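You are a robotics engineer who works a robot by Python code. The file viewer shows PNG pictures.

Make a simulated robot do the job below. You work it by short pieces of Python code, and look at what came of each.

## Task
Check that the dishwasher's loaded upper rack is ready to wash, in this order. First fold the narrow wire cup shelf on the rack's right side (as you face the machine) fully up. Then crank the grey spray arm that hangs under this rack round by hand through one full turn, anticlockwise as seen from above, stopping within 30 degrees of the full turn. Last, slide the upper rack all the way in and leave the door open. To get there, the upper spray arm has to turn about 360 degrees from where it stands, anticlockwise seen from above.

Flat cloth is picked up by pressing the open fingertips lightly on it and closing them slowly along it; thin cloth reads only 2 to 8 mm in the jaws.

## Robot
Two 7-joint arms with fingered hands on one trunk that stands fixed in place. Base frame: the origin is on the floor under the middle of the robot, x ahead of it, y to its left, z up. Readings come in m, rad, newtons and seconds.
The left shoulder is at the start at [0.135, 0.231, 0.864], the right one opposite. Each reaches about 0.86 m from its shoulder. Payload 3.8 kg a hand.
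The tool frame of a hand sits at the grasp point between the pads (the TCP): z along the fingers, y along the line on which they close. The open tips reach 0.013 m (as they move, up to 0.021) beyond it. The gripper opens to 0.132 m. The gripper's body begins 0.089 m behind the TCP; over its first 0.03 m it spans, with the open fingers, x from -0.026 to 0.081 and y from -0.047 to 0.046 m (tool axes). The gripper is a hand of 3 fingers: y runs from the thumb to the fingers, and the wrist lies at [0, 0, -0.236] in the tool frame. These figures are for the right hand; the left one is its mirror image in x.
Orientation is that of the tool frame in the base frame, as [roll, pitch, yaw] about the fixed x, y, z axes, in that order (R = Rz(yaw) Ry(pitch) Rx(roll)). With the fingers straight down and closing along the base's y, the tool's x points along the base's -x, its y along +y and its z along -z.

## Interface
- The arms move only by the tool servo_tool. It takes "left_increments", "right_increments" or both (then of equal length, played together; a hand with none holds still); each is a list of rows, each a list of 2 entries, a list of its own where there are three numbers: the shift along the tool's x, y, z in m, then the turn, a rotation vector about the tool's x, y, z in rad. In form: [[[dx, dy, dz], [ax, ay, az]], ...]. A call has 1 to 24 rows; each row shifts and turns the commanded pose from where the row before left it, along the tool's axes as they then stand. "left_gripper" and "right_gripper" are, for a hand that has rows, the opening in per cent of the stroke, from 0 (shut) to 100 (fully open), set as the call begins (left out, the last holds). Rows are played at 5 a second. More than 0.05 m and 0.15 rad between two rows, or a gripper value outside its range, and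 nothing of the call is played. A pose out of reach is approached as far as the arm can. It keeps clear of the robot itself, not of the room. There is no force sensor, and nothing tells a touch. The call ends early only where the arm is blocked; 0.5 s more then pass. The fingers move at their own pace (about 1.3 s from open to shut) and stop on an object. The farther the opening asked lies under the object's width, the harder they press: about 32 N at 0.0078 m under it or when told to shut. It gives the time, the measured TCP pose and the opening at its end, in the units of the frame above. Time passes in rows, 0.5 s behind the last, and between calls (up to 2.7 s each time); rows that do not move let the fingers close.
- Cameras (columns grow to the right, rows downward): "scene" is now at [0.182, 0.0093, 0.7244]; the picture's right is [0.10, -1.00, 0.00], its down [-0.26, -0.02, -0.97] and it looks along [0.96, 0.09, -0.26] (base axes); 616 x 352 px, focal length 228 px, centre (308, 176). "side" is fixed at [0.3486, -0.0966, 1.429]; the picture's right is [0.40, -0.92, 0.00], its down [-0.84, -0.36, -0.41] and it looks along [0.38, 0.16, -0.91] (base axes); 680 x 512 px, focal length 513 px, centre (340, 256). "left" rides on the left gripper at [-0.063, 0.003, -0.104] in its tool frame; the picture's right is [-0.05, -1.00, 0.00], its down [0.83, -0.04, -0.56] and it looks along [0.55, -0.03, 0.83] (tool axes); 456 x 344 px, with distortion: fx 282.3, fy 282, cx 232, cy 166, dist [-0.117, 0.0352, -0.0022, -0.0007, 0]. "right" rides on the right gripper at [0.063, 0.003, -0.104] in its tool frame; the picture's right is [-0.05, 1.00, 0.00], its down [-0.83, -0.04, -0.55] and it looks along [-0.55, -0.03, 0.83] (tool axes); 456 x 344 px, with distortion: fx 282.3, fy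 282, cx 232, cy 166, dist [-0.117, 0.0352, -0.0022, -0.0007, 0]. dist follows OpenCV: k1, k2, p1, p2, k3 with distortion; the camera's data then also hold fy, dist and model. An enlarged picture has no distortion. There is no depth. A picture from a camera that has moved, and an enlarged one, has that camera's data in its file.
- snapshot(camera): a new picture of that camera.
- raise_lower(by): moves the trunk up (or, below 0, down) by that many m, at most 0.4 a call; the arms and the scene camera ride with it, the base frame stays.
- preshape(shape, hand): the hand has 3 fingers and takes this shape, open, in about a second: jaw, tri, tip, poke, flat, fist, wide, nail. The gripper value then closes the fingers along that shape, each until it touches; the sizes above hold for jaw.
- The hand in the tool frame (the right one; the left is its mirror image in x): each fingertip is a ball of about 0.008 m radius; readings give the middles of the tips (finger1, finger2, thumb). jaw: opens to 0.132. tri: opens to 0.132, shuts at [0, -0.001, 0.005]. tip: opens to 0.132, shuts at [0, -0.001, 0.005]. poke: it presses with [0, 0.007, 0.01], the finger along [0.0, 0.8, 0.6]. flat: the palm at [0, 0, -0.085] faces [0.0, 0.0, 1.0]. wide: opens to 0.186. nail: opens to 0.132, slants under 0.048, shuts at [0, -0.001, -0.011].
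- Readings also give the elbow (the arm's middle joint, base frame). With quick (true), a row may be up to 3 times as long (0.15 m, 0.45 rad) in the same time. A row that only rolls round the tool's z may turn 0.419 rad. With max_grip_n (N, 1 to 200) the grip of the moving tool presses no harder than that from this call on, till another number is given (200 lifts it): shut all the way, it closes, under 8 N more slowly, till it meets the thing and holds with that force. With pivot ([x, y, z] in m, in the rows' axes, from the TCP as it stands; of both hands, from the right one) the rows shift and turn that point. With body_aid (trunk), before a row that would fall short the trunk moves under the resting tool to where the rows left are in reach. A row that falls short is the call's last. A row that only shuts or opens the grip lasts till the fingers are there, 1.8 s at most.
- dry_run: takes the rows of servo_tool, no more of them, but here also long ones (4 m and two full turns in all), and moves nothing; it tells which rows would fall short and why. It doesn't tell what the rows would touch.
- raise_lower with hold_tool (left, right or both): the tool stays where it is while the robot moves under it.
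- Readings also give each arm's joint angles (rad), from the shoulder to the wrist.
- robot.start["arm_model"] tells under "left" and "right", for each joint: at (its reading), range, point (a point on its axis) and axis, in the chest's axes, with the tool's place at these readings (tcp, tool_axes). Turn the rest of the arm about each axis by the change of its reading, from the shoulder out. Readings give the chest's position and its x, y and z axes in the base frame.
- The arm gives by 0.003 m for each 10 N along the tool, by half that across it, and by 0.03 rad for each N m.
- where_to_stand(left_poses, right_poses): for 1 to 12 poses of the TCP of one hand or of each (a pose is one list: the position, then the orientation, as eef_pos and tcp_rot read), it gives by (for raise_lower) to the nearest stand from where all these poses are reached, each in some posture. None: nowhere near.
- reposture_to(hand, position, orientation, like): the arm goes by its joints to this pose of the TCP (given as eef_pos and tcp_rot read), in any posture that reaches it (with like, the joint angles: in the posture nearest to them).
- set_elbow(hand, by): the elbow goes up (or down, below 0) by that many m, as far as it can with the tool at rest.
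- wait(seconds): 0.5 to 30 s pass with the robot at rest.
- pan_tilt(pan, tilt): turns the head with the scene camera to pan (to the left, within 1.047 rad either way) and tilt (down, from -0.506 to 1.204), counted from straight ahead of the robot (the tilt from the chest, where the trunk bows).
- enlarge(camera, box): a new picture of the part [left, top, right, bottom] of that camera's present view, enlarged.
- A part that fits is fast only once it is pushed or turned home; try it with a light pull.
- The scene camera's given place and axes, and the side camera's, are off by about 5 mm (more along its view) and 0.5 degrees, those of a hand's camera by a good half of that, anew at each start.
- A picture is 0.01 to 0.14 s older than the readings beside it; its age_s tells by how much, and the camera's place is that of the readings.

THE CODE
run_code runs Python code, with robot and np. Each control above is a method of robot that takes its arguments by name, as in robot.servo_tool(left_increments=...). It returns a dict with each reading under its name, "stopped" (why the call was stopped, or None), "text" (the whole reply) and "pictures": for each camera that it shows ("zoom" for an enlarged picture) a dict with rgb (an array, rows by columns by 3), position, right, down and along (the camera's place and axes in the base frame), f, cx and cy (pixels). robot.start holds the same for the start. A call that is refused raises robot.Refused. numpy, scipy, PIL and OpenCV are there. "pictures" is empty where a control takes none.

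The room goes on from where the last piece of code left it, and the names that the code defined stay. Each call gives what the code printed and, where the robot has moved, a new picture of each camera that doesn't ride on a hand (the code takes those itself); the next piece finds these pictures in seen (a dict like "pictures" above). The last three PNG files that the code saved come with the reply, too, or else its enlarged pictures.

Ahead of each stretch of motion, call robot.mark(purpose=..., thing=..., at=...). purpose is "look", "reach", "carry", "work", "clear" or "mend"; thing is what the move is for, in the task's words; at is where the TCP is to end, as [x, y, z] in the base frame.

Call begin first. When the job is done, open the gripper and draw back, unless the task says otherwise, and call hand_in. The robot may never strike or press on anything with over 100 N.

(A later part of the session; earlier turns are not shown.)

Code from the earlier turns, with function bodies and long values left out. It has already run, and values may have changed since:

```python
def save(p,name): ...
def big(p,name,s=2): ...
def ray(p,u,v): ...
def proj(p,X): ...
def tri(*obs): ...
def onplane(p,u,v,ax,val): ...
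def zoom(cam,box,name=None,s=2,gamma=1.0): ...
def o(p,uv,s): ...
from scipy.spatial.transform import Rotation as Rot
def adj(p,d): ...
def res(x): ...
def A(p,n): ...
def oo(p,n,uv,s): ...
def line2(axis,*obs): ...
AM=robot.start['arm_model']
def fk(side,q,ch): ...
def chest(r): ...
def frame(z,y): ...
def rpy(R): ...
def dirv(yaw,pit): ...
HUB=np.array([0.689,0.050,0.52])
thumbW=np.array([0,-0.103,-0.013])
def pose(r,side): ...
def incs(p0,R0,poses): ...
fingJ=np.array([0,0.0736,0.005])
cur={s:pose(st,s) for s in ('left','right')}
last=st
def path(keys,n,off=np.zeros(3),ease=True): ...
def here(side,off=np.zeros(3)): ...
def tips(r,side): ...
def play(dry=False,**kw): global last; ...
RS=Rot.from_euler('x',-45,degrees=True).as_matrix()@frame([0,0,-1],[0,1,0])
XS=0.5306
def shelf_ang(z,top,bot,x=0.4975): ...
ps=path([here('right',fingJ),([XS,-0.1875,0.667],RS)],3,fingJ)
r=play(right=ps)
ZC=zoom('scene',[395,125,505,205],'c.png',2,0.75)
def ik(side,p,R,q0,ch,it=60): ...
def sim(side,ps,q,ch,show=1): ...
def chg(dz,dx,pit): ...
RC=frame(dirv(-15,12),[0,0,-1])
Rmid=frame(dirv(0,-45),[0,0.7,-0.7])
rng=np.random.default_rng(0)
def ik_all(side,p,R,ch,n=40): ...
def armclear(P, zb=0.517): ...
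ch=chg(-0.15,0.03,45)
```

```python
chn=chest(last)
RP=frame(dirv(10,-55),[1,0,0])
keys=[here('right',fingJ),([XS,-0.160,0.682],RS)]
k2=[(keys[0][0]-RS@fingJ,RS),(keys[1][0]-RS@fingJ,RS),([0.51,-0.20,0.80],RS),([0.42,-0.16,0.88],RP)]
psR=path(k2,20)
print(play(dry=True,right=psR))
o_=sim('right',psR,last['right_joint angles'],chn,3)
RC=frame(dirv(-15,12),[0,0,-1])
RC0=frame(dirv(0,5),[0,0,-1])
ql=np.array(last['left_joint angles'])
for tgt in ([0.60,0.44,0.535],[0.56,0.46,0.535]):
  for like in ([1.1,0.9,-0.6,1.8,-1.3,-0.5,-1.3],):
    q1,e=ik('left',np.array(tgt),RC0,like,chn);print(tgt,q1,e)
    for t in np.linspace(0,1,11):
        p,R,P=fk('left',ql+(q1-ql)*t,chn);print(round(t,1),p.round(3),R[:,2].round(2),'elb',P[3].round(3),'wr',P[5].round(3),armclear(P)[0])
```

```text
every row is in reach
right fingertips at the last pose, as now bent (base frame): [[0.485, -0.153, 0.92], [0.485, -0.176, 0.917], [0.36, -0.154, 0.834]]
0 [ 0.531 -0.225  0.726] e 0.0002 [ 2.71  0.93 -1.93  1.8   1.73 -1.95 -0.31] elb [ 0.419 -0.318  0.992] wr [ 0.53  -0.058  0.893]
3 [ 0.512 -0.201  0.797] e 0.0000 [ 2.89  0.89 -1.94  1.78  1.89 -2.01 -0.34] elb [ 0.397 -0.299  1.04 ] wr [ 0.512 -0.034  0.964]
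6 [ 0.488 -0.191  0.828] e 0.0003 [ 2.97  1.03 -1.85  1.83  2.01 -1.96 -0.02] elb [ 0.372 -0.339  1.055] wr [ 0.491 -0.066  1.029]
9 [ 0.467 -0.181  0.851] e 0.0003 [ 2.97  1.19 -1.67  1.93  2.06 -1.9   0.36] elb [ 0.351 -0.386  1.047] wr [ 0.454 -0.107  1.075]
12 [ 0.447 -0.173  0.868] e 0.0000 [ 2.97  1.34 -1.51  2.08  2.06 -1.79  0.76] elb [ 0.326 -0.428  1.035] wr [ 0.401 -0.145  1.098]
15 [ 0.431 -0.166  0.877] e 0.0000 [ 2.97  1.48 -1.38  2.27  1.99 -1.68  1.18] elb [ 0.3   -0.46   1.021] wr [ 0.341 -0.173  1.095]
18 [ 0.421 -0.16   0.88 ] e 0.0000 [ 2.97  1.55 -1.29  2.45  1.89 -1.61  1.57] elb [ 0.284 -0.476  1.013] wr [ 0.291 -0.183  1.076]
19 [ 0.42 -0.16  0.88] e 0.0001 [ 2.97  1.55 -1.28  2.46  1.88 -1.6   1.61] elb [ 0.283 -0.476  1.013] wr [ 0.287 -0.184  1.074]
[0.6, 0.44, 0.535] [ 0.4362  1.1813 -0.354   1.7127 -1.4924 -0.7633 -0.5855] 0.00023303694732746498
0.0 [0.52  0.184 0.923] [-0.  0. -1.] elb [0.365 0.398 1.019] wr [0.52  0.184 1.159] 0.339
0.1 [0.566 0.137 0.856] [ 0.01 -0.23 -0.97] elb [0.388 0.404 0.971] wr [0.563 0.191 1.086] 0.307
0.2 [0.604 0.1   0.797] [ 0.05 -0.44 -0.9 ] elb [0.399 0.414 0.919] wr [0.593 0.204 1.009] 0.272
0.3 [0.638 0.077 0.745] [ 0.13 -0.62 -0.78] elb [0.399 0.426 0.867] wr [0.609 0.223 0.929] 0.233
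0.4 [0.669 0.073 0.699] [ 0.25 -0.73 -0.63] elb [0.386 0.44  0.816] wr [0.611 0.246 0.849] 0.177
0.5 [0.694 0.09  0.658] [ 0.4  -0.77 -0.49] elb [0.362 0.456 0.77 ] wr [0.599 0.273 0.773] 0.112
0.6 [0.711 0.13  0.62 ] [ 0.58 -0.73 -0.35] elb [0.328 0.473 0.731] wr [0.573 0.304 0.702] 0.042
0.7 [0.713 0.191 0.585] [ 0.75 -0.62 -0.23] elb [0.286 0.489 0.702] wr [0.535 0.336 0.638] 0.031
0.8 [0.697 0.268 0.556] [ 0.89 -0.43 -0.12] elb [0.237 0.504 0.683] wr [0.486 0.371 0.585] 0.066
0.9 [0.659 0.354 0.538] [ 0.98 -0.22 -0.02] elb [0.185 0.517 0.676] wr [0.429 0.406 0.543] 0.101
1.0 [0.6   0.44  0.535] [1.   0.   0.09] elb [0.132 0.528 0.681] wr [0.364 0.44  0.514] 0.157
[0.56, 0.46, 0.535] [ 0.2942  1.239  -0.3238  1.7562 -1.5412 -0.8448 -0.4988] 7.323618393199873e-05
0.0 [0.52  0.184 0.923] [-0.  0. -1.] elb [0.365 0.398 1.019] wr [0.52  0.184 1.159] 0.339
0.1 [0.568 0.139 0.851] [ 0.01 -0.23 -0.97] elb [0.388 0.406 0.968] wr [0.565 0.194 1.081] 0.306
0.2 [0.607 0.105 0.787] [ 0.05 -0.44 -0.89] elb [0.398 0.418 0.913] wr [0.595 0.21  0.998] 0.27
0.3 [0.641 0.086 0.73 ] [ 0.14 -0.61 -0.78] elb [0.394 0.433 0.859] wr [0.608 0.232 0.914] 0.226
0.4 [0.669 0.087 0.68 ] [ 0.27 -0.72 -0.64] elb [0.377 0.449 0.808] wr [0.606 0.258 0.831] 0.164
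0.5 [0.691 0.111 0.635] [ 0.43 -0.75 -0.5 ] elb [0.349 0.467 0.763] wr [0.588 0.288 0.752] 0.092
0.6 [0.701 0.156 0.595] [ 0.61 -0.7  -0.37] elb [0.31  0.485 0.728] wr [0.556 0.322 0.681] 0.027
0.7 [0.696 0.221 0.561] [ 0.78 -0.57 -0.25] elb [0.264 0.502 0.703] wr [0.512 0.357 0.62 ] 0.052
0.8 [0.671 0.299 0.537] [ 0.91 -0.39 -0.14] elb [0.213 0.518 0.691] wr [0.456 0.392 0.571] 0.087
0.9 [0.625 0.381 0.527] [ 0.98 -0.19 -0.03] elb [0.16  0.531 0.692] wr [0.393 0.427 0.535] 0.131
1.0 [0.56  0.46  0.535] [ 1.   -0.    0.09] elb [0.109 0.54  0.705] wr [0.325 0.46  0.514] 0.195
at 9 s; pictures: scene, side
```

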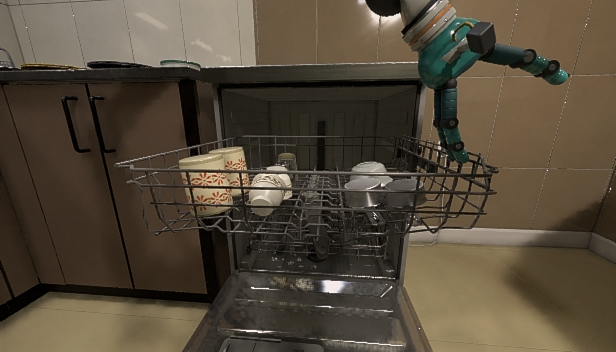

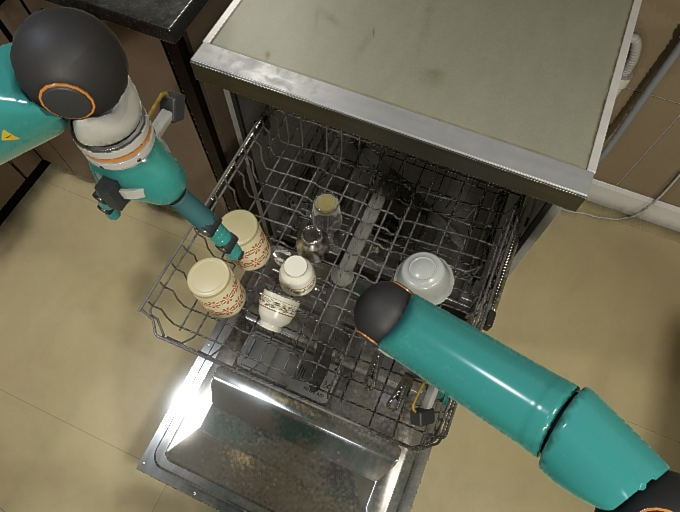

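```python
def handpts(p,R,side='left',wide=False):
    s=-1 if side=='left' else 1;w=0.103 if wide else 0.075
    L=np.array([[0,-w,0],[0,w,0],[0,-0.06,-0.05],[0,0.06,-0.05],[0,0.03,-0.1],[0,-0.03,-0.1],[s*0.07,0,-0.104],[0,0,-0.17],[0,0,-0.236]])
    return p+L@R.T
def boxd(pts_,lo=(0.44,-0.22,0.515),hi=(0.95,0.32,0.68)):
    return round(float(np.linalg.norm(np.maximum(0,np.maximum(np.array(lo)-pts_,pts_-np.array(hi))),axis=1).min()),3)
for mid,yaw,pit in (([0.62,0.47,0.78],10,-45),([0.62,0.50,0.75],20,-35),([0.64,0.46,0.76],15,-30)):
    Rm=frame(dirv(yaw,pit),[0,1,-0.6])
    psL=path([cur['left'],(mid,Rm)],20)
    print(mid,play(dry=True,left=psL).split('\n')[0]); qm=sim('left',psL,ql,chn,0)[-1][0];print(qm.round(2))
    for tgt in ([0.60,0.42,0.535],):
        q1,e=ik('left',np.array(tgt),RC0,[0.9,0.9,-0.9,1.8,-1.3,-0.5,-1.3],chn);print(tgt,q1.round(2),e)
        for t in np.linspace(0,1,7):
            p,R,P=fk('left',qm+(q1-qm)*t,chn);print(round(t,1),p.round(3),R[:,2].round(2),'elb',P[3].round(3),'wr',P[5].round(3),armclear(P)[0],boxd(handpts(p,R)))
```

```text
[0.62, 0.47, 0.78] every row is in reach
[ 2.41  2.04 -1.55  1.98 -1.84  1.01 -0.5 ]
[0.6, 0.42, 0.535] [ 0.52  1.25 -0.52  1.76 -1.38 -0.88 -0.64] 2.949759862638977e-05
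0.0 [0.62 0.47 0.78] [ 0.7   0.12 -0.71] elb [0.177 0.547 0.924] wr [0.455 0.441 0.947] 0.318 0.142
0.2 [0.664 0.386 0.74 ] [ 0.73 -0.13 -0.67] elb [0.218 0.54  0.921] wr [0.49  0.417 0.897] 0.262 0.086
0.3 [0.683 0.307 0.693] [ 0.73 -0.39 -0.57] elb [0.253 0.534 0.893] wr [0.511 0.398 0.827] 0.191 0.049
0.5 [0.684 0.256 0.653] [ 0.74 -0.55 -0.39] elb [0.269 0.532 0.845] wr [0.511 0.387 0.745] 0.118 0.0
0.7 [0.678 0.254 0.619] [ 0.81 -0.56 -0.18] elb [0.259 0.532 0.788] wr [0.486 0.387 0.66 ] 0.082 0.0
0.8 [0.657 0.311 0.581] [ 0.93 -0.37  0.  ] elb [0.22  0.534 0.734] wr [0.438 0.398 0.58 ] 0.093 0.0
1.0 [0.6   0.42  0.535] [ 1.   -0.    0.09] elb [0.155 0.533 0.695] wr [0.365 0.42  0.514] 0.141 0.1
[0.62, 0.5, 0.75] every row is in reach
[ 2.34  2.08 -1.67  2.09 -2.29  0.91 -0.04]
[0.6, 0.42, 0.535] [ 0.52  1.25 -0.52  1.76 -1.38 -0.88 -0.64] 2.949759862638977e-05
0.0 [0.62 0.5  0.75] [ 0.77  0.28 -0.57] elb [0.164 0.549 0.92 ] wr [0.438 0.434 0.886] 0.26 0.147
0.2 [0.651 0.404 0.698] [ 0.78 -0.04 -0.63] elb [0.208 0.543 0.919] wr [0.468 0.415 0.847] 0.216 0.048
0.3 [0.658 0.313 0.65 ] [ 0.72 -0.36 -0.59] elb [0.244 0.538 0.892] wr [0.487 0.397 0.789] 0.159 0.012
0.5 [0.654 0.25  0.619] [ 0.7  -0.58 -0.42] elb [0.262 0.535 0.845] wr [0.488 0.386 0.72 ] 0.1 0.0
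0.7 [0.651 0.24  0.602] [ 0.77 -0.61 -0.19] elb [0.254 0.535 0.789] wr [0.469 0.385 0.646] 0.08 0.0
0.8 [0.644 0.299 0.577] [ 0.91 -0.41  0.01] elb [0.217 0.535 0.735] wr [0.428 0.396 0.575] 0.091 0.0
1.0 [0.6   0.42  0.535] [ 1.   -0.    0.09] elb [0.155 0.533 0.695] wr [0.365 0.42  0.514] 0.141 0.1
[0.64, 0.46, 0.76] every row is in reach
[ 2.31  2.03 -1.65  2.14 -2.43  0.87  0.14]
[0.6, 0.42, 0.535] [ 0.52  1.25 -0.52  1.76 -1.38 -0.88 -0.64] 2.949759862638977e-05
0.0 [0.64 0.46 0.76] [ 0.84  0.22 -0.5 ] elb [0.181 0.547 0.922] wr [0.442 0.407 0.878] 0.241 0.129
0.2 [0.657 0.367 0.696] [ 0.8 -0.1 -0.6] elb [0.222 0.54  0.915] wr [0.469 0.392 0.837] 0.197 0.047
0.3 [0.654 0.282 0.645] [ 0.71 -0.41 -0.57] elb [0.253 0.535 0.885] wr [0.485 0.379 0.78 ] 0.141 0.012
0.5 [0.645 0.227 0.618] [ 0.68 -0.62 -0.4 ] elb [0.266 0.533 0.837] wr [0.485 0.373 0.713] 0.086 0.0
0.7 [0.644 0.226 0.603] [ 0.75 -0.64 -0.17] elb [0.254 0.533 0.783] wr [0.466 0.377 0.642] 0.072 0.0
0.8 [0.641 0.292 0.579] [ 0.91 -0.42  0.02] elb [0.216 0.534 0.732] wr [0.426 0.392 0.574] 0.088 0.0
1.0 [0.6   0.42  0.535] [ 1.   -0.    0.09] elb [0.155 0.533 0.695] wr [0.365 0.42  0.514] 0.141 0.1
at 9 s; pictures: scene, side
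```

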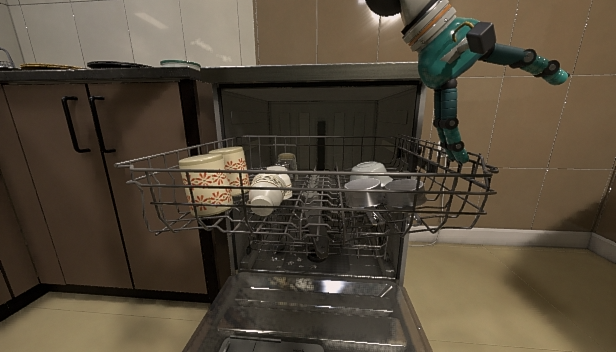

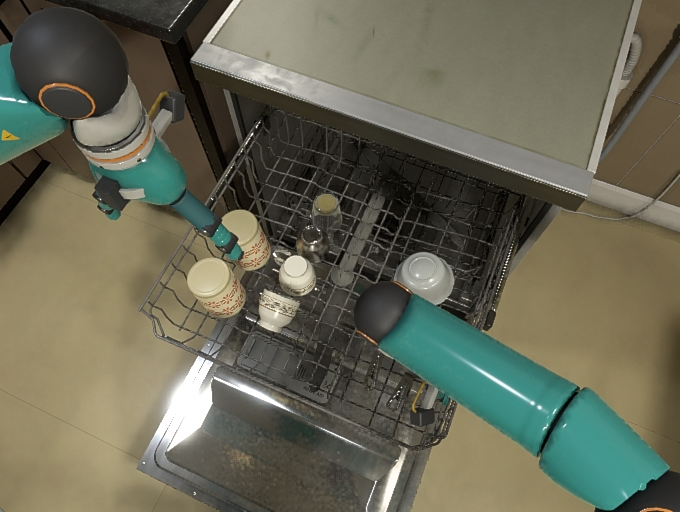

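```python
for tgt,pit in (([0.62,0.44,0.80],0),([0.62,0.46,0.76],0),([0.58,0.46,0.80],5)):
  for like in ([1.2,0.9,-0.6,1.8,-1.3,-0.5,-1.3],[1.4,1.1,-0.9,2.0,-1.3,-0.7,-0.7]):
    Rt=frame(dirv(0,pit),[0,0,-1])
    q1,e=ik('left',np.array(tgt),Rt,like,chn);print(tgt,q1.round(2),e)
    for t in np.linspace(0,1,7):
        p,R,P=fk('left',ql+(q1-ql)*t,chn);print(round(t,1),p.round(3),R[:,2].round(2),'elb',P[3].round(3),'wr',P[5].round(3),armclear(P)[0],boxd(handpts(p,R)))
```

```text
[0.62, 0.44, 0.8] [-0.14  1.54  0.71  2.16 -0.27 -0.55 -1.34] 2.389231597415119e-06
0.0 [0.52  0.184 0.923] [-0.  0. -1.] elb [0.365 0.398 1.019] wr [0.52  0.184 1.159] 0.339 0.243
0.2 [0.533 0.102 0.847] [-0.13 -0.52 -0.85] elb [0.386 0.43  0.922] wr [0.563 0.225 1.047] 0.281 0.128
0.3 [0.553 0.076 0.835] [-0.06 -0.88 -0.47] elb [0.36  0.47  0.837] wr [0.567 0.284 0.946] 0.237 0.088
0.5 [0.597 0.12  0.841] [ 0.25 -0.96 -0.11] elb [0.3   0.509 0.782] wr [0.537 0.347 0.867] 0.203 0.087
0.7 [0.635 0.219 0.836] [ 0.64 -0.77  0.07] elb [0.226 0.541 0.767] wr [0.485 0.401 0.819] 0.186 0.082
0.8 [0.644 0.337 0.82 ] [ 0.91 -0.4   0.08] elb [0.159 0.561 0.79 ] wr [0.429 0.433 0.8  ] 0.19 0.066
1.0 [0.62 0.44 0.8 ] [1. 0. 0.] elb [0.116 0.567 0.838] wr [0.384 0.44  0.8  ] 0.202 0.128
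[0.62, 0.44, 0.8] [ 1.02  2.25 -0.88  2.22 -0.69 -0.86 -0.45] 4.608683821183531e-06
0.0 [0.52  0.184 0.923] [-0.  0. -1.] elb [0.365 0.398 1.019] wr [0.52  0.184 1.159] 0.339 0.243
0.2 [0.565 0.155 0.845] [ 0.04 -0.41 -0.91] elb [0.356 0.45  0.956] wr [0.556 0.253 1.06 ] 0.314 0.134
0.3 [0.606 0.159 0.802] [ 0.22 -0.67 -0.71] elb [0.32  0.495 0.914] wr [0.554 0.318 0.969] 0.299 0.069
0.5 [0.644 0.204 0.781] [ 0.5  -0.71 -0.49] elb [0.269 0.527 0.899] wr [0.525 0.373 0.897] 0.246 0.036
0.7 [0.663 0.283 0.772] [ 0.77 -0.55 -0.32] elb [0.218 0.541 0.913] wr [0.48  0.412 0.847] 0.215 0.021
0.8 [0.654 0.37  0.778] [ 0.95 -0.27 -0.16] elb [0.183 0.537 0.95 ] wr [0.43  0.435 0.817] 0.203 0.053
1.0 [0.62 0.44 0.8 ] [1. 0. 0.] elb [0.173 0.516 0.998] wr [0.384 0.44  0.8  ] 0.202 0.128
[0.62, 0.46, 0.76] [-0.13  1.53  0.58  2.09 -0.55 -0.53 -1.09] 1.095339586756894e-06
0.0 [0.52  0.184 0.923] [-0.  0. -1.] elb [0.365 0.398 1.019] wr [0.52  0.184 1.159] 0.339 0.243
0.2 [0.546 0.11  0.837] [-0.1  -0.49 -0.87] elb [0.386 0.43  0.922] wr [0.568 0.225 1.042] 0.281 0.12
0.3 [0.574 0.087 0.803] [-0.01 -0.84 -0.55] elb [0.361 0.469 0.835] wr [0.575 0.285 0.933] 0.232 0.061
0.5 [0.617 0.131 0.79 ] [ 0.3  -0.92 -0.23] elb [0.301 0.508 0.78 ] wr [0.546 0.349 0.845] 0.188 0.038
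0.7 [0.65  0.231 0.776] [ 0.67 -0.74 -0.06] elb [0.226 0.54  0.764] wr [0.493 0.406 0.789] 0.164 0.021
0.8 [0.651 0.352 0.762] [ 0.92 -0.39 -0.01] elb [0.159 0.56  0.786] wr [0.434 0.444 0.764] 0.174 0.026
1.0 [0.62 0.46 0.76] [1. 0. 0.] elb [0.114 0.567 0.833] wr [0.384 0.46  0.76 ] 0.193 0.14
[0.62, 0.46, 0.76] [ 0.92  2.17 -0.89  2.15 -0.82 -0.92 -0.39] 0.0001737933575725093
0.0 [0.52  0.184 0.923] [-0.  0. -1.] elb [0.365 0.398 1.019] wr [0.52  0.184 1.159] 0.339 0.243
0.2 [0.572 0.155 0.837] [ 0.04 -0.41 -0.91] elb [0.36  0.448 0.953] wr [0.562 0.251 1.052] 0.311 0.126
0.3 [0.62  0.161 0.783] [ 0.23 -0.66 -0.72] elb [0.327 0.491 0.907] wr [0.565 0.316 0.953] 0.286 0.051
0.5 [0.658 0.212 0.749] [ 0.52 -0.68 -0.52] elb [0.278 0.524 0.888] wr [0.536 0.374 0.871] 0.222 0.006
0.7 [0.674 0.297 0.733] [ 0.79 -0.51 -0.34] elb [0.23  0.541 0.899] wr [0.489 0.418 0.814] 0.191 0.0
0.8 [0.66  0.389 0.736] [ 0.95 -0.25 -0.18] elb [0.196 0.541 0.932] wr [0.435 0.447 0.779] 0.185 0.066
1.0 [0.62 0.46 0.76] [ 1. -0.  0.] elb [0.187 0.525 0.975] wr [0.384 0.46  0.76 ] 0.193 0.14
[0.58, 0.46, 0.8] [-0.24  1.38  0.77  2.22 -0.56 -0.5  -1.16] 7.026150772144202e-05
0.0 [0.52  0.184 0.923] [-0.  0. -1.] elb [0.365 0.398 1.019] wr [0.52  0.184 1.159] 0.339 0.243
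0.2 [0.536 0.099 0.835] [-0.12 -0.49 -0.87] elb [0.392 0.425 0.917] wr [0.564 0.214 1.04 ] 0.275 0.118
0.3 [0.553 0.066 0.808] [-0.06 -0.85 -0.52] elb [0.367 0.462 0.822] wr [0.568 0.268 0.93 ] 0.219 0.064
0.5 [0.59  0.107 0.805] [ 0.24 -0.96 -0.16] elb [0.302 0.502 0.756] wr [0.534 0.334 0.842] 0.175 0.051
0.7 [0.622 0.213 0.798] [ 0.63 -0.78  0.05] elb [0.214 0.535 0.734] wr [0.474 0.396 0.787] 0.156 0.043
0.8 [0.619 0.345 0.791] [ 0.91 -0.41  0.09] elb [0.129 0.557 0.758] wr [0.404 0.441 0.769] 0.178 0.039
1.0 [0.58 0.46 0.8 ] [1.   0.   0.09] elb [0.067 0.564 0.818] wr [0.345 0.46  0.779] 0.218 0.147
[0.58, 0.46, 0.8] [ 0.91  2.34 -0.98  2.27 -0.89 -1.1  -0.25] 5.817306694235092e-05
0.0 [0.52  0.184 0.923] [-0.  0. -1.] elb [0.365 0.398 1.019] wr [0.52  0.184 1.159] 0.339 0.243
0.2 [0.576 0.162 0.832] [ 0.07 -0.41 -0.91] elb [0.354 0.454 0.952] wr [0.56  0.259 1.047] 0.313 0.121
0.3 [0.623 0.179 0.776] [ 0.29 -0.64 -0.71] elb [0.312 0.501 0.909] wr [0.554 0.33  0.945] 0.284 0.044
0.5 [0.654 0.24  0.746] [ 0.59 -0.63 -0.51] elb [0.255 0.532 0.899] wr [0.516 0.389 0.866] 0.223 0.002
0.7 [0.657 0.327 0.739] [ 0.84 -0.44 -0.32] elb [0.203 0.543 0.922] wr [0.459 0.432 0.815] 0.2 0.01
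0.8 [0.629 0.41  0.759] [ 0.97 -0.19 -0.13] elb [0.172 0.532 0.967] wr [0.398 0.455 0.789] 0.202 0.086
1.0 [0.58 0.46 0.8 ] [1.   0.   0.09] elb [0.172 0.501 1.02 ] wr [0.345 0.46  0.779] 0.218 0.147
at 9 s; pictures: none, as the robot has not moved
```

```python
def trial(keys,n=24):
    ps=path([cur['left']]+keys,n,ease=False);return ps,play(dry=True,left=ps)
up=np.array([0,0,0.15])
tail=[(np.array([0.62,0.12,0.385])+up,RC),(HUB+0.08*dirv(270,0)-RC@thumbW+up,RC),(HUB+0.08*dirv(0,0)-RC@thumbW+up,RC)]
for name,keys in {
 'A':[([0.60,0.42,0.80],frame(dirv(0,-45),[0,0.7,-0.7])),([0.62,0.43,0.64],frame(dirv(0,-10),[0,0.2,-1])),([0.62,0.40,0.535],RC)],
 'B':[([0.60,0.40,0.82],frame(dirv(-20,-35),[0,0.7,-0.7])),([0.64,0.41,0.66],frame(dirv(-10,-15),[0,0.2,-1])),([0.62,0.40,0.535],RC)],
 'C':[([0.55,0.42,0.78],frame(dirv(0,-70),[0,1,0])),([0.58,0.44,0.56],frame(dirv(-10,-45),[0,0.7,-0.7])),([0.62,0.40,0.52],RC)],
 'D':[([0.66,0.30,0.86],frame(dirv(-25,-30),[0,0.5,-1])),([0.68,0.42,0.74],frame(dirv(-10,-5),[0,0.1,-1])),([0.64,0.41,0.535],RC)],
 }.items():
    ps,t=trial(keys+tail);print(name,t)
```

```text
A left hand would fall short: row 11, 12, 13, 14, 15, 16, 17, 18, 19, 20, 21, 22, 23, 24 (row 11: joint 1, 5 at its end (1 is at the shoulder); short by 0.035 m and 0.192 rad; another posture of the arm reaches the last pose; with body_aid the robot looks for a place from which the rows are in reach)
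left fingertips at the last pose, as now bent (base frame): [[0.826, 0.048, 0.501], [0.819, 0.025, 0.501], [0.791, 0.045, 0.646]]
B left hand would fall short: row 11, 12, 13, 14, 15, 16, 17, 18, 19, 20, 21, 22, 23, 24 (row 11: joint 1, 3, 5 at its end (1 is at the shoulder); short by 0.039 m and 0.175 rad; another posture of the arm reaches the last pose; with body_aid the robot looks for a place from which the rows are in reach)
left fingertips at the last pose, as now bent (base frame): [[0.826, 0.048, 0.501], [0.82, 0.025, 0.501], [0.792, 0.045, 0.646]]
C left hand would fall short: row 11, 12, 13, 14, 15, 16, 17, 18, 19, 20, 21, 22, 23, 24 (row 11: joint 3, 5 at its end (1 is at the shoulder); short by 0.007 m and 0.052 rad; another posture of the arm reaches the last pose; with body_aid the robot looks for a place from which the rows are in reach)
left fingertips at the last pose, as now bent (base frame): [[0.826, 0.048, 0.501], [0.819, 0.025, 0.501], [0.791, 0.045, 0.646]]
D left hand would fall short: row 10, 11, 12, 13, 14, 15, 16, 17, 18, 19, 20, 21, 22, 23, 24 (row 10: joint 1, 5 at its end (1 is at the shoulder); short by 0.04 m and 0.157 rad; another posture of the arm reaches the last pose; with body_aid the robot looks for a place from which the rows are in reach)
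left fingertips at the last pose, as now bent (base frame): [[0.826, 0.048, 0.501], [0.82, 0.025, 0.501], [0.792, 0.045, 0.647]]
at 9 s; pictures: scene, side
```

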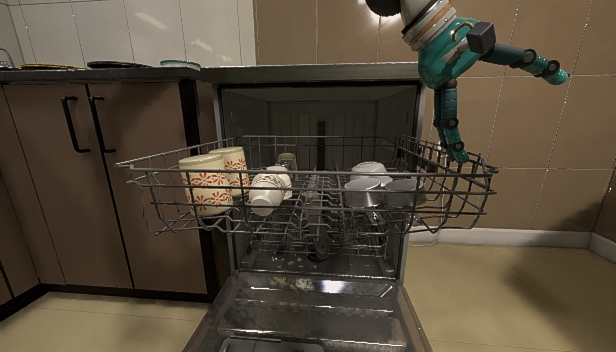

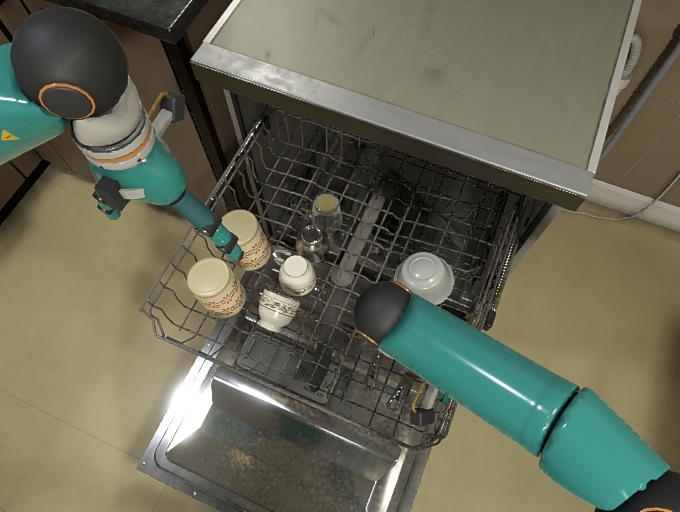

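```python
def fr(yaw,pit,roll=0):
    z=dirv(yaw,pit);y=-dirv(yaw,pit+90)
    return frame(z,y)@Rot.from_euler('z',roll,degrees=True).as_matrix()
print(Rot.from_matrix(fr(-90,-90).T@cur['left'][1]).as_rotvec())
routes={
 'E':[([0.52,0.40,0.80],fr(-75,-55)),([0.54,0.42,0.62],fr(-65,-25)),([0.57,0.36,0.535],fr(-55,5))],
 'F':[([0.54,0.40,0.80],fr(-70,-45)),([0.56,0.42,0.62],fr(-55,-10)),([0.58,0.36,0.535],fr(-45,10))],
 'G':[([0.48,0.40,0.80],fr(-80,-50)),([0.48,0.42,0.62],fr(-70,-15)),([0.52,0.36,0.535],fr(-60,10))],
}
RC=fr(-25,12)
tail=[(np.array([0.62,0.12,0.385])+up,RC),(HUB+0.08*dirv(270,0)-RC@thumbW+up,RC),(HUB+0.08*dirv(0,0)-RC@thumbW+up,RC)]
for name,keys in routes.items():
    ps,t=trial(keys+tail);print(name,t.split('\n')[0]);sim('left',ps,ql,chn,2)
```

```text
[-0.0006  0.001   0.0016]
E every row is in reach
0 [0.52  0.237 0.911] e 0.0001 [ 2.74  1.41 -1.32  1.59 -1.06  1.96 -0.6 ] elb [0.336 0.448 0.997] wr [0.516 0.262 1.146]
2 [0.52  0.33  0.873] e 0.0001 [ 2.6   1.72 -1.31  1.62 -1.01  1.82 -0.81] elb [0.267 0.513 0.955] wr [0.505 0.402 1.098]
4 [0.52  0.389 0.823] e 0.0000 [ 2.44  1.93 -1.4   1.59 -0.88  1.61 -1.04] elb [0.21  0.539 0.933] wr [0.491 0.504 1.027]
6 [0.522 0.408 0.758] e 0.0001 [ 2.3   2.05 -1.59  1.6  -0.63  1.32 -1.31] elb [0.173 0.548 0.923] wr [0.472 0.562 0.931]
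8 [0.532 0.418 0.668] e 0.0000 [ 2.2   2.   -1.93  1.53 -0.18  1.1  -1.8 ] elb [0.186 0.548 0.913] wr [0.456 0.6   0.798]
10 [0.546 0.415 0.594] e 0.0000 [ 1.97  1.76 -2.18  1.37  0.51  1.19 -2.4 ] elb [0.249 0.537 0.881] wr [0.442 0.614 0.666]
12 [0.566 0.371 0.538] e 0.0002 [ 1.63  1.45 -2.11  1.22  1.03  1.45 -2.74] elb [0.304 0.51  0.796] wr [0.435 0.567 0.533]
14 [0.583 0.306 0.535] e 0.0001 [ 1.44  1.43 -1.78  1.47  1.17  1.25 -3.  ] elb [0.29  0.513 0.772] wr [0.421 0.476 0.506]
16 [0.599 0.212 0.535] e 0.0001 [ 0.63  0.92 -0.39  1.68  0.58  0.49 -2.99] elb [0.161 0.471 0.608] wr [0.408 0.347 0.495]
18 [0.622 0.112 0.535] e 0.0000 [ 0.67  0.35 -0.2   1.69  0.11  0.23 -3.  ] elb [0.137 0.321 0.519] wr [0.413 0.21  0.486]
20 [ 0.679 -0.012  0.562] e 0.0002 [ 0.91  0.04 -0.18  1.49 -0.14  0.13 -3.  ] elb [0.196 0.207 0.52 ] wr [0.47  0.086 0.513]
22 [ 0.755 -0.025  0.572] e 0.0001 [ 1.16  0.04 -0.1   1.18 -0.16  0.2  -2.96] elb [0.271 0.188 0.549] wr [0.545 0.073 0.523]
23 [0.8   0.036 0.572] e 0.0003 [ 1.25  0.21 -0.13  1.04 -0.09  0.27 -2.84] elb [0.311 0.23  0.567] wr [0.59  0.133 0.523]
F every row is in reach
0 [0.522 0.233 0.913] e 0.0001 [ 2.74  1.4  -1.32  1.59 -1.06  1.95 -0.59] elb [0.337 0.447 0.997] wr [0.517 0.262 1.148]
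2 [0.528 0.32  0.88 ] e 0.0001 [ 2.59  1.72 -1.3   1.61 -0.99  1.77 -0.79] elb [0.269 0.512 0.955] wr [0.507 0.403 1.1  ]
4 [0.535 0.38  0.835] e 0.0001 [ 2.42  1.93 -1.39  1.56 -0.82  1.54 -1.03] elb [0.211 0.539 0.933] wr [0.493 0.511 1.027]
6 [0.542 0.404 0.781] e 0.0001 [ 2.29  2.04 -1.58  1.56 -0.52  1.27 -1.3 ] elb [0.176 0.547 0.924] wr [0.473 0.571 0.934]
8 [0.55  0.415 0.703] e 0.0000 [ 2.21  2.04 -1.93  1.56 -0.03  1.04 -1.82] elb [0.174 0.549 0.915] wr [0.447 0.602 0.804]
10 [0.56  0.42  0.623] e 0.0000 [ 2.04  1.8  -2.25  1.43  0.7   1.19 -2.46] elb [0.239 0.54  0.888] wr [0.427 0.611 0.667]
12 [0.573 0.385 0.548] e 0.0000 [ 1.69  1.46 -2.22  1.31  1.22  1.47 -2.84] elb [0.304 0.511 0.805] wr [0.416 0.561 0.532]
14 [0.588 0.318 0.535] e 0.0001 [ 1.05  1.39 -1.23  1.47  1.08  1.12 -3.  ] elb [0.245 0.525 0.735] wr [0.411 0.468 0.492]
16 [0.601 0.216 0.535] e 0.0000 [ 0.61  0.84 -0.33  1.67  0.54  0.48 -3.  ] elb [0.151 0.457 0.593] wr [0.406 0.34  0.489]
18 [0.623 0.11  0.535] e 0.0000 [ 0.67  0.34 -0.2   1.69  0.11  0.22 -3.  ] elb [0.137 0.319 0.519] wr [0.413 0.208 0.486]
20 [ 0.68  -0.013  0.562] e 0.0002 [ 0.91  0.04 -0.18  1.48 -0.14  0.13 -3.  ] elb [0.197 0.206 0.52 ] wr [0.47  0.084 0.513]
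22 [ 0.755 -0.025  0.572] e 0.0001 [ 1.16  0.04 -0.1   1.18 -0.15  0.2  -2.95] elb [0.271 0.188 0.549] wr [0.546 0.073 0.523]
23 [0.8   0.036 0.572] e 0.0002 [ 1.25  0.21 -0.13  1.04 -0.09  0.27 -2.84] elb [0.311 0.23  0.567] wr [0.59  0.133 0.523]
G every row is in reach
0 [0.509 0.237 0.911] e 0.0002 [ 2.74  1.43 -1.31  1.63 -1.03  1.95 -0.59] elb [0.33  0.454 0.995] wr [0.506 0.265 1.146]
2 [0.491 0.33  0.873] e 0.0001 [ 2.59  1.8  -1.3   1.7  -0.94  1.81 -0.83] elb [0.245 0.524 0.95 ] wr [0.481 0.412 1.095]
4 [0.481 0.389 0.824] e 0.0000 [ 2.45  2.04 -1.42  1.67 -0.78  1.62 -1.13] elb [0.176 0.546 0.928] wr [0.46  0.52  1.019]
6 [0.48  0.408 0.76 ] e 0.0001 [ 2.35  2.15 -1.68  1.65 -0.52  1.38 -1.46] elb [0.142 0.55  0.919] wr [0.44  0.582 0.915]
8 [0.48  0.418 0.672] e 0.0000 [ 2.31  2.08 -2.12  1.55 -0.08  1.25 -1.99] elb [0.159 0.552 0.909] wr [0.416 0.622 0.774]
10 [0.483 0.415 0.596] e 0.0001 [ 2.07  1.73 -2.51  1.37  0.66  1.48 -2.62] elb [0.255 0.535 0.88 ] wr [0.395 0.631 0.634]
12 [0.515 0.368 0.536] e 0.0002 [ 1.67  1.36 -2.37  1.21  1.13  1.73 -2.85] elb [0.318 0.498 0.782] wr [0.402 0.573 0.505]
14 [0.546 0.303 0.535] e 0.0003 [ 1.3   1.43 -1.66  1.49  1.08  1.32 -3.  ] elb [0.272 0.52  0.761] wr [0.395 0.479 0.492]
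16 [0.579 0.215 0.535] e 0.0001 [ 0.61  0.96 -0.43  1.69  0.6   0.58 -2.99] elb [0.156 0.481 0.617] wr [0.395 0.355 0.489]
18 [0.62  0.119 0.535] e 0.0000 [ 0.66  0.36 -0.2   1.7   0.13  0.23 -3.  ] elb [0.135 0.327 0.521] wr [0.411 0.217 0.486]
20 [ 0.678 -0.007  0.561] e 0.0002 [ 0.9   0.05 -0.18  1.49 -0.13  0.14 -3.  ] elb [0.195 0.212 0.519] wr [0.469 0.091 0.511]
22 [ 0.754 -0.026  0.572] e 0.0001 [ 1.15  0.04 -0.1   1.19 -0.16  0.2  -2.96] elb [0.27  0.187 0.548] wr [0.544 0.072 0.523]
23 [0.8   0.036 0.572] e 0.0003 [ 1.25  0.21 -0.13  1.04 -0.09  0.27 -2.84] elb [0.311 0.23  0.567] wr [0.59  0.133 0.523]
at 9 s; pictures: scene, side
```

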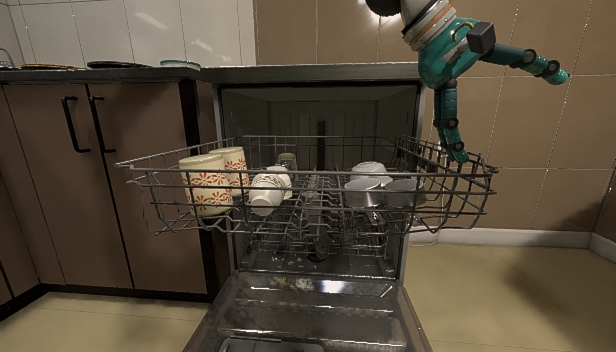

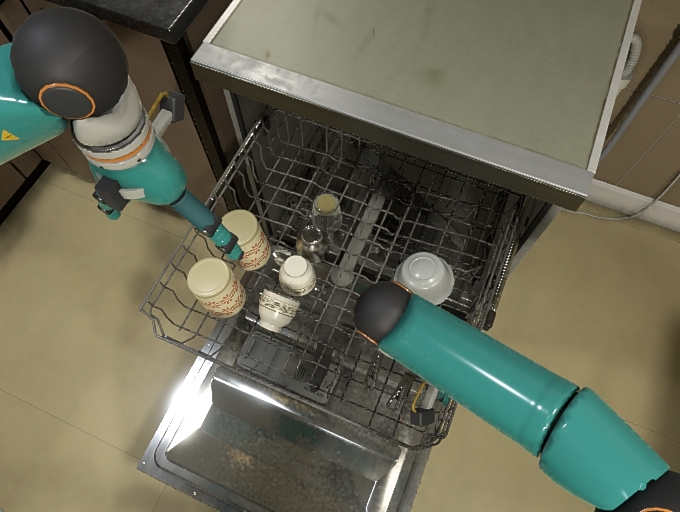

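```python
RC=fr(-20,12)
tail=[(np.array([0.62,0.12,0.385])+up,RC),(HUB+0.08*dirv(270,0)-RC@thumbW+up,RC),(HUB+0.08*dirv(0,0)-RC@thumbW+up,RC)]
for yw in (-15,-25,-35,-45):
    keys=[([0.56,0.40,0.78],fr(yw-20,-65)),([0.60,0.42,0.64],fr(yw,-40)),([0.62,0.40,0.535],fr(yw,-5))]
    ps,t=trial(keys+tail);print(yw,t.split('\n')[0][:200]);sim('left',ps,ql,chn,2)
```

```text
-15 left hand would fall short: row 12, 13, 14, 15, 16, 17, 18, 19, 20, 21, 22, 23, 24 (row 12: joint 5 at its end (1 is at the shoulder); short by 0.037 m and 0.157 rad; another posture of the arm reache
0 [0.523 0.231 0.912] e 0.0000 [ 2.77  1.37 -1.35  1.6  -1.09  1.97 -0.49] elb [0.341 0.439 1.003] wr [0.515 0.244 1.147]
2 [0.533 0.312 0.875] e 0.0000 [ 2.68  1.64 -1.36  1.68 -1.14  1.82 -0.43] elb [0.286 0.499 0.968] wr [0.504 0.348 1.107]
4 [0.546 0.371 0.828] e 0.0000 [ 2.57  1.85 -1.41  1.74 -1.18  1.6  -0.36] elb [0.234 0.53  0.942] wr [0.49  0.423 1.052]
6 [0.562 0.402 0.774] e 0.0000 [ 2.46  1.99 -1.51  1.83 -1.22  1.29 -0.21] elb [0.193 0.544 0.928] wr [0.474 0.46  0.986]
8 [0.584 0.416 0.699] e 0.0000 [ 2.32  2.1  -1.7   1.99 -1.38  0.73 -0.06] elb [0.158 0.55  0.92 ] wr [0.444 0.472 0.881]
10 [0.604 0.419 0.622] e 0.0001 [ 2.44  2.05 -2.22  2.03 -2.56  0.17  1.05] elb [0.17  0.551 0.904] wr [0.417 0.47  0.757]
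12 [0.618 0.407 0.545] e 0.1133 [ 2.79  2.27 -2.57  2.01 -2.86 -0.01  1.13] elb [0.114 0.555 0.859] wr [0.376 0.499 0.726]
14 [0.62  0.365 0.535] e 0.1648 [ 2.83  2.42 -2.57  2.1  -2.86 -0.06  1.  ] elb [0.075 0.548 0.829] wr [0.347 0.488 0.722]
16 [0.62  0.248 0.535] e 0.2184 [ 2.85  2.39 -2.57  2.24 -2.86 -0.02  1.01] elb [0.086 0.551 0.834] wr [0.349 0.444 0.739]
18 [0.62  0.122 0.535] e 0.2869 [ 2.9   2.29 -2.57  2.36 -2.86  0.05  1.05] elb [0.116 0.555 0.848] wr [0.355 0.395 0.766]
20 [ 0.672 -0.005  0.56 ] e 0.0001 [ 0.87 -0.02 -0.17  1.51 -2.85 -0.14 -0.37] elb [0.18  0.193 0.518] wr [0.455 0.074 0.511]
22 [ 0.755 -0.023  0.572] e 0.0001 [ 1.15  0.   -0.11  1.19 -2.82 -0.21 -0.33] elb [0.265 0.177 0.548] wr [0.538 0.056 0.523]
23 [0.801 0.038 0.572] e 0.0000 [ 1.24  0.2  -0.17  1.06 -2.75 -0.26 -0.18] elb [0.308 0.226 0.566] wr [0.584 0.117 0.523]
-25 left hand would fall short: row 12 (row 12: joint 3 at its end (1 is at the shoulder); short by 0.041 m and 0.175 rad; another posture of the arm reaches the last pose; with body_aid the robot looks f
0 [0.523 0.232 0.91 ] e 0.0000 [ 2.76  1.38 -1.34  1.6  -1.09  1.96 -0.51] elb [0.34  0.441 1.001] wr [0.517 0.247 1.145]
2 [0.534 0.317 0.871] e 0.0000 [ 2.66  1.65 -1.36  1.67 -1.13  1.82 -0.52] elb [0.285 0.5   0.965] wr [0.509 0.357 1.102]
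4 [0.548 0.376 0.822] e 0.0000 [ 2.54  1.85 -1.41  1.7  -1.14  1.59 -0.51] elb [0.234 0.53  0.94 ] wr [0.498 0.437 1.045]
6 [0.564 0.404 0.765] e 0.0000 [ 2.42  1.99 -1.51  1.78 -1.13  1.25 -0.44] elb [0.193 0.544 0.927] wr [0.481 0.478 0.974]
8 [0.587 0.417 0.689] e 0.0000 [ 2.29  2.08 -1.72  1.9  -1.13  0.69 -0.43] elb [0.163 0.549 0.92 ] wr [0.453 0.497 0.867]
10 [0.606 0.419 0.613] e 0.0002 [ 2.77  2.06 -2.57  1.88 -0.44  0.12 -1.21] elb [0.171 0.553 0.891] wr [0.425 0.503 0.741]
12 [0.619 0.406 0.541] e 0.0001 [ 0.59  1.54 -0.55  1.66  1.19  0.49 -3.  ] elb [0.187 0.554 0.781] wr [0.409 0.504 0.588]
14 [0.62  0.359 0.535] e 0.0001 [ 0.5   1.15 -0.25  1.65  0.85  0.41 -3.  ] elb [0.145 0.522 0.672] wr [0.403 0.454 0.537]
16 [0.62  0.241 0.535] e 0.0000 [ 0.55  0.65 -0.11  1.77  0.39  0.18 -3.  ] elb [0.12  0.416 0.56 ] wr [0.402 0.328 0.511]
18 [0.62  0.118 0.535] e 0.0001 [ 0.63  0.22 -0.13  1.71 -0.    0.2  -3.  ] elb [0.119 0.287 0.512] wr [0.403 0.197 0.486]
20 [ 0.674 -0.008  0.561] e 0.0002 [ 0.87 -0.09 -0.09  1.5  -0.29  0.14 -3.  ] elb [0.175 0.172 0.521] wr [0.457 0.071 0.512]
22 [ 0.756 -0.023  0.572] e 0.0001 [ 1.15 -0.09  0.04  1.18 -0.33  0.21 -2.97] elb [0.256 0.152 0.551] wr [0.538 0.056 0.523]
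23 [0.801 0.038 0.572] e 0.0002 [ 1.24  0.09  0.03  1.06 -0.26  0.25 -2.85] elb [0.298 0.198 0.562] wr [0.584 0.117 0.523]
-35 every row is in reach
0 [0.524 0.235 0.908] e 0.0000 [ 2.75  1.38 -1.34  1.6  -1.09  1.96 -0.54] elb [0.34  0.442 0.999] wr [0.518 0.251 1.143]
2 [0.536 0.322 0.866] e 0.0000 [ 2.63  1.66 -1.35  1.64 -1.12  1.82 -0.61] elb [0.283 0.502 0.962] wr [0.514 0.368 1.096]
4 [0.55  0.382 0.814] e 0.0000 [ 2.5   1.84 -1.41  1.64 -1.1   1.59 -0.67] elb [0.236 0.53  0.938] wr [0.508 0.452 1.036]
6 [0.568 0.407 0.754] e 0.0001 [ 2.37  1.98 -1.53  1.71 -1.03  1.23 -0.68] elb [0.197 0.543 0.926] wr [0.49  0.497 0.959]
8 [0.59  0.418 0.677] e 0.0000 [ 2.24  2.04 -1.75  1.79 -0.85  0.69 -0.82] elb [0.176 0.548 0.919] wr [0.465 0.521 0.849]
10 [0.608 0.418 0.601] e 0.0000 [ 2.39  1.93 -2.34  1.73  0.49  0.41 -2.16] elb [0.207 0.545 0.906] wr [0.44  0.536 0.717]
12 [0.62  0.403 0.537] e 0.0000 [ 1.9   1.53 -2.34  1.47  1.4   1.11 -2.91] elb [0.304 0.513 0.842] wr [0.428 0.537 0.571]
14 [0.62  0.349 0.535] e 0.0000 [ 0.7   1.36 -0.64  1.58  1.01  0.66 -3.  ] elb [0.195 0.537 0.723] wr [0.416 0.469 0.535]
16 [0.62  0.234 0.535] e 0.0001 [ 0.57  0.72 -0.17  1.74  0.45  0.24 -3.  ] elb [0.132 0.433 0.572] wr [0.407 0.334 0.51 ]
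18 [0.62  0.116 0.535] e 0.0000 [ 0.63  0.22 -0.13  1.71 -0.01  0.2  -3.  ] elb [0.119 0.286 0.512] wr [0.403 0.195 0.486]
20 [ 0.675 -0.008  0.561] e 0.0002 [ 0.87 -0.09 -0.09  1.5  -0.29  0.14 -3.  ] elb [0.176 0.172 0.521] wr [0.457 0.071 0.512]
22 [ 0.756 -0.023  0.572] e 0.0001 [ 1.15 -0.09  0.04  1.18 -0.33  0.21 -2.96] elb [0.257 0.152 0.551] wr [0.539 0.057 0.523]
23 [0.801 0.038 0.572] e 0.0002 [ 1.24  0.09  0.03  1.06 -0.26  0.25 -2.85] elb [0.298 0.198 0.562] wr [0.584 0.117 0.523]
-45 every row is in reach
0 [0.525 0.237 0.906] e 0.0001 [ 2.74  1.39 -1.34  1.59 -1.09  1.96 -0.58] elb [0.339 0.444 0.997] wr [0.52  0.254 1.141]
2 [0.537 0.329 0.86 ] e 0.0000 [ 2.6   1.67 -1.35  1.62 -1.1   1.82 -0.72] elb [0.283 0.504 0.959] wr [0.521 0.379 1.09 ]
4 [0.553 0.388 0.806] e 0.0000 [ 2.46  1.83 -1.41  1.58 -1.05  1.6  -0.84] elb [0.241 0.529 0.937] wr [0.519 0.467 1.026]
6 [0.571 0.409 0.742] e 0.0002 [ 2.31  1.95 -1.53  1.62 -0.92  1.23 -0.92] elb [0.206 0.542 0.925] wr [0.504 0.516 0.942]
8 [0.594 0.419 0.665] e 0.0000 [ 2.17  1.98 -1.75  1.66 -0.59  0.76 -1.18] elb [0.195 0.546 0.917] wr [0.481 0.544 0.83 ]
10 [0.611 0.416 0.587] e 0.0000 [ 1.97  1.81 -2.01  1.54  0.51  0.7  -2.23] elb [0.239 0.54  0.89 ] wr [0.46  0.566 0.691]
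12 [0.62  0.4   0.535] e 0.0000 [ 1.61  1.5  -1.96  1.24  1.08  1.19 -2.69] elb [0.295 0.516 0.804] wr [0.453 0.566 0.555]
14 [0.62  0.339 0.535] e 0.0001 [ 1.15  1.48 -1.29  1.52  1.17  0.93 -3.  ] elb [0.253 0.531 0.767] wr [0.43  0.48  0.532]
16 [0.62  0.228 0.535] e 0.0000 [ 0.6   0.79 -0.23  1.72  0.5   0.29 -3.  ] elb [0.145 0.447 0.584] wr [0.413 0.339 0.508]
18 [0.62  0.116 0.535] e 0.0000 [ 0.63  0.22 -0.13  1.71 -0.01  0.2  -3.  ] elb [0.119 0.286 0.512] wr [0.403 0.195 0.486]
20 [ 0.675 -0.008  0.561] e 0.0003 [ 0.87 -0.09 -0.09  1.5  -0.29  0.14 -3.  ] elb [0.176 0.172 0.521] wr [0.457 0.071 0.512]
22 [ 0.756 -0.023  0.572] e 0.0001 [ 1.15 -0.09  0.04  1.18 -0.33  0.21 -2.96] elb [0.257 0.152 0.551] wr [0.539 0.057 0.523]
23 [0.801 0.038 0.572] e 0.0002 [ 1.24  0.09  0.03  1.06 -0.26  0.25 -2.85] elb [0.298 0.198 0.562] wr [0.584 0.117 0.523]
at 9 s; pictures: scene, side
```

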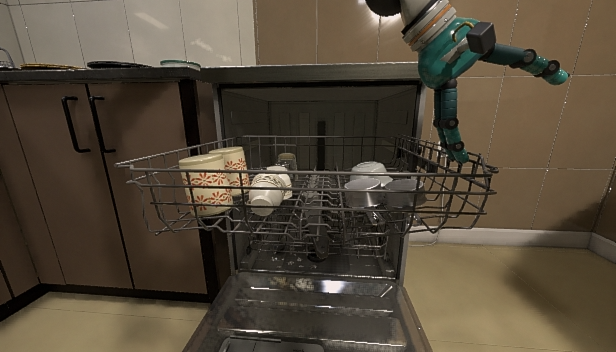

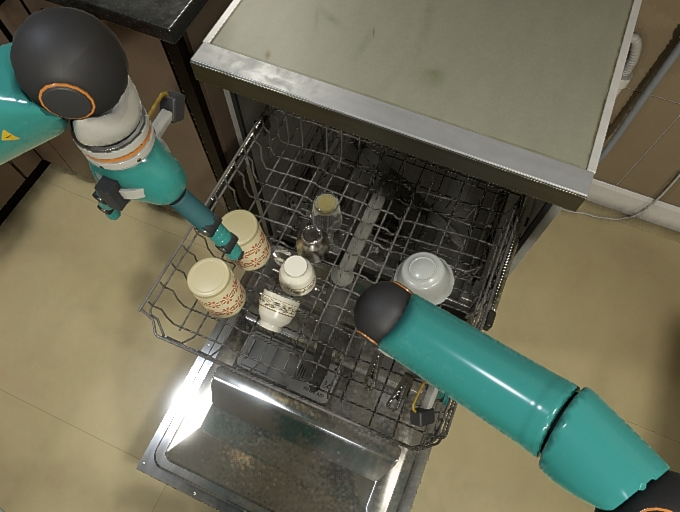

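```python
fingW=np.array([0,0.102,-0.013])
RC=fr(-25,12,180)
tail=[(np.array([0.62,0.12,0.385])+up,RC),(HUB+0.08*dirv(270,0)-RC@fingW+up,RC),(HUB+0.08*dirv(0,0)-RC@fingW+up,RC)]
keys=[([0.54,0.40,0.80],fr(-70,-55,-55)),([0.56,0.43,0.63],fr(-55,-25,-120)),([0.58,0.39,0.535],fr(-45,5,-170))]
ps,t=trial(keys+tail);print(t.split('\n')[0][:200]);_=sim('left',ps,ql,chn,2)
print('--- swing')
for keys in ([([0.56,0.42,0.78],fr(-50,-65)),([0.58,0.46,0.68],fr(-30,-45))],):
    ps,t=trial(keys);qm=sim('left',ps,ql,chn,0)[-1][0];print(qm.round(2))
    for tgt,yw in (([0.58,0.44,0.535],-20),([0.58,0.42,0.535],-30)):
        q1,e=ik('left',np.array(tgt),fr(yw,5),[0.9,1.2,-0.9,1.8,-1.3,-0.7,-1.0],chn);print(tgt,q1.round(2),e)
        for t in np.linspace(0,1,7):
            p,R,P=fk('left',qm+(q1-qm)*t,chn);print(round(t,1),p.round(3),R[:,2].round(2),'elb',P[3].round(3),'wr',P[5].round(3),armclear(P)[0],boxd(handpts(p,R)))
```

```text
every row is in reach
0 [0.522 0.232 0.91 ] e 0.0000 [ 2.75  1.37 -1.35  1.55 -1.04  1.97 -0.45] elb [0.342 0.44  1.   ] wr [0.528 0.255 1.145]
2 [0.529 0.317 0.875] e 0.0000 [ 2.65  1.64 -1.38  1.54 -0.99  1.85 -0.33] elb [0.288 0.499 0.964] wr [0.529 0.388 1.101]
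4 [0.535 0.378 0.832] e 0.0000 [ 2.53  1.85 -1.45  1.53 -0.9   1.66 -0.21] elb [0.235 0.53  0.939] wr [0.513 0.487 1.041]
6 [0.542 0.406 0.783] e 0.0000 [ 2.4   1.98 -1.57  1.54 -0.74  1.4  -0.04] elb [0.197 0.544 0.926] wr [0.493 0.547 0.967]
8 [0.549 0.421 0.718] e 0.0001 [ 2.26  2.01 -1.78  1.5  -0.39  1.18  0.04] elb [0.187 0.547 0.918] wr [0.478 0.593 0.864]
10 [0.557 0.429 0.649] e 0.0000 [ 2.14  1.96 -2.01  1.5   0.08  0.99  0.02] elb [0.196 0.547 0.909] wr [0.448 0.608 0.759]
12 [0.567 0.423 0.584] e 0.0000 [ 1.9   1.71 -2.2   1.36  0.77  1.2  -0.09] elb [0.261 0.534 0.869] wr [0.432 0.61  0.636]
14 [0.578 0.394 0.536] e 0.0001 [ 1.62  1.44 -2.16  1.26  1.23  1.46  0.09] elb [0.302 0.51  0.793] wr [0.416 0.565 0.522]
16 [0.592 0.312 0.535] e 0.0001 [ 1.62  1.39 -2.07  1.55  1.47  1.36 -0.15] elb [0.314 0.5   0.783] wr [0.406 0.454 0.502]
18 [0.61  0.17  0.535] e 0.0003 [ 1.61  1.14 -1.92  1.74  1.82  1.34 -0.57] elb [0.355 0.448 0.732] wr [0.406 0.281 0.49 ]
20 [0.656 0.026 0.552] e 0.0001 [ 1.69  0.79 -1.77  1.61  2.08  1.3  -0.8 ] elb [0.4   0.35  0.693] wr [0.446 0.124 0.503]
22 [ 0.746 -0.033  0.573] e 0.0001 [ 1.8   0.59 -1.71  1.24  2.16  1.09 -0.7 ] elb [0.424 0.279 0.7  ] wr [0.536 0.065 0.524]
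23 [0.8   0.036 0.573] e 0.0000 [ 1.81  0.66 -1.73  1.07  2.05  0.98 -0.45] elb [0.425 0.299 0.711] wr [0.59  0.133 0.524]
--- swing
[ 2.3   2.14 -1.82  1.81 -0.92  0.63 -0.69]
[0.58, 0.44, 0.535] [ 0.69  1.5  -0.9   1.54 -1.8  -1.04  0.01] 8.606416450473425e-05
0.0 [0.58 0.46 0.68] [ 0.61 -0.35 -0.71] elb [0.144 0.551 0.917] wr [0.435 0.544 0.847] 0.303 0.125
0.2 [0.63  0.483 0.662] [ 0.72 -0.21 -0.66] elb [0.179 0.547 0.922] wr [0.459 0.534 0.817] 0.277 0.14
0.3 [0.667 0.483 0.639] [ 0.82 -0.17 -0.55] elb [0.21  0.544 0.909] wr [0.474 0.523 0.769] 0.244 0.135
0.5 [0.685 0.467 0.61 ] [ 0.89 -0.2  -0.41] elb [0.232 0.544 0.88 ] wr [0.475 0.515 0.708] 0.215 0.12
0.7 [0.676 0.448 0.579] [ 0.93 -0.27 -0.26] elb [0.237 0.545 0.841] wr [0.457 0.511 0.64 ] 0.206 0.108
0.8 [0.641 0.437 0.553] [ 0.94 -0.32 -0.09] elb [0.224 0.547 0.798] wr [0.418 0.513 0.573] 0.209 0.107
1.0 [0.58  0.44  0.535] [ 0.94 -0.34  0.09] elb [0.191 0.549 0.76 ] wr [0.359 0.521 0.514] 0.232 0.122
[0.58, 0.42, 0.535] [ 0.78  1.49 -0.99  1.45 -2.01 -1.07  0.2 ] 8.894721253980822e-05
0.0 [0.58 0.46 0.68] [ 0.61 -0.35 -0.71] elb [0.144 0.551 0.917] wr [0.435 0.544 0.847] 0.303 0.125
0.2 [0.633 0.493 0.664] [ 0.73 -0.19 -0.65] elb [0.179 0.547 0.921] wr [0.459 0.538 0.818] 0.281 0.151
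0.3 [0.674 0.499 0.646] [ 0.84 -0.14 -0.53] elb [0.211 0.544 0.909] wr [0.476 0.532 0.772] 0.253 0.152
0.5 [0.694 0.483 0.621] [ 0.9  -0.18 -0.39] elb [0.233 0.543 0.881] wr [0.48  0.527 0.713] 0.228 0.135
0.7 [0.686 0.457 0.591] [ 0.93 -0.29 -0.23] elb [0.242 0.543 0.842] wr [0.466 0.526 0.646] 0.221 0.115
0.8 [0.647 0.434 0.56 ] [ 0.91 -0.4  -0.07] elb [0.232 0.544 0.8  ] wr [0.432 0.529 0.577] 0.224 0.103
1.0 [0.58  0.42  0.535] [ 0.86 -0.5   0.09] elb [0.204 0.546 0.759] wr [0.376 0.538 0.514] 0.243 0.103
at 9 s; pictures: scene, side
```

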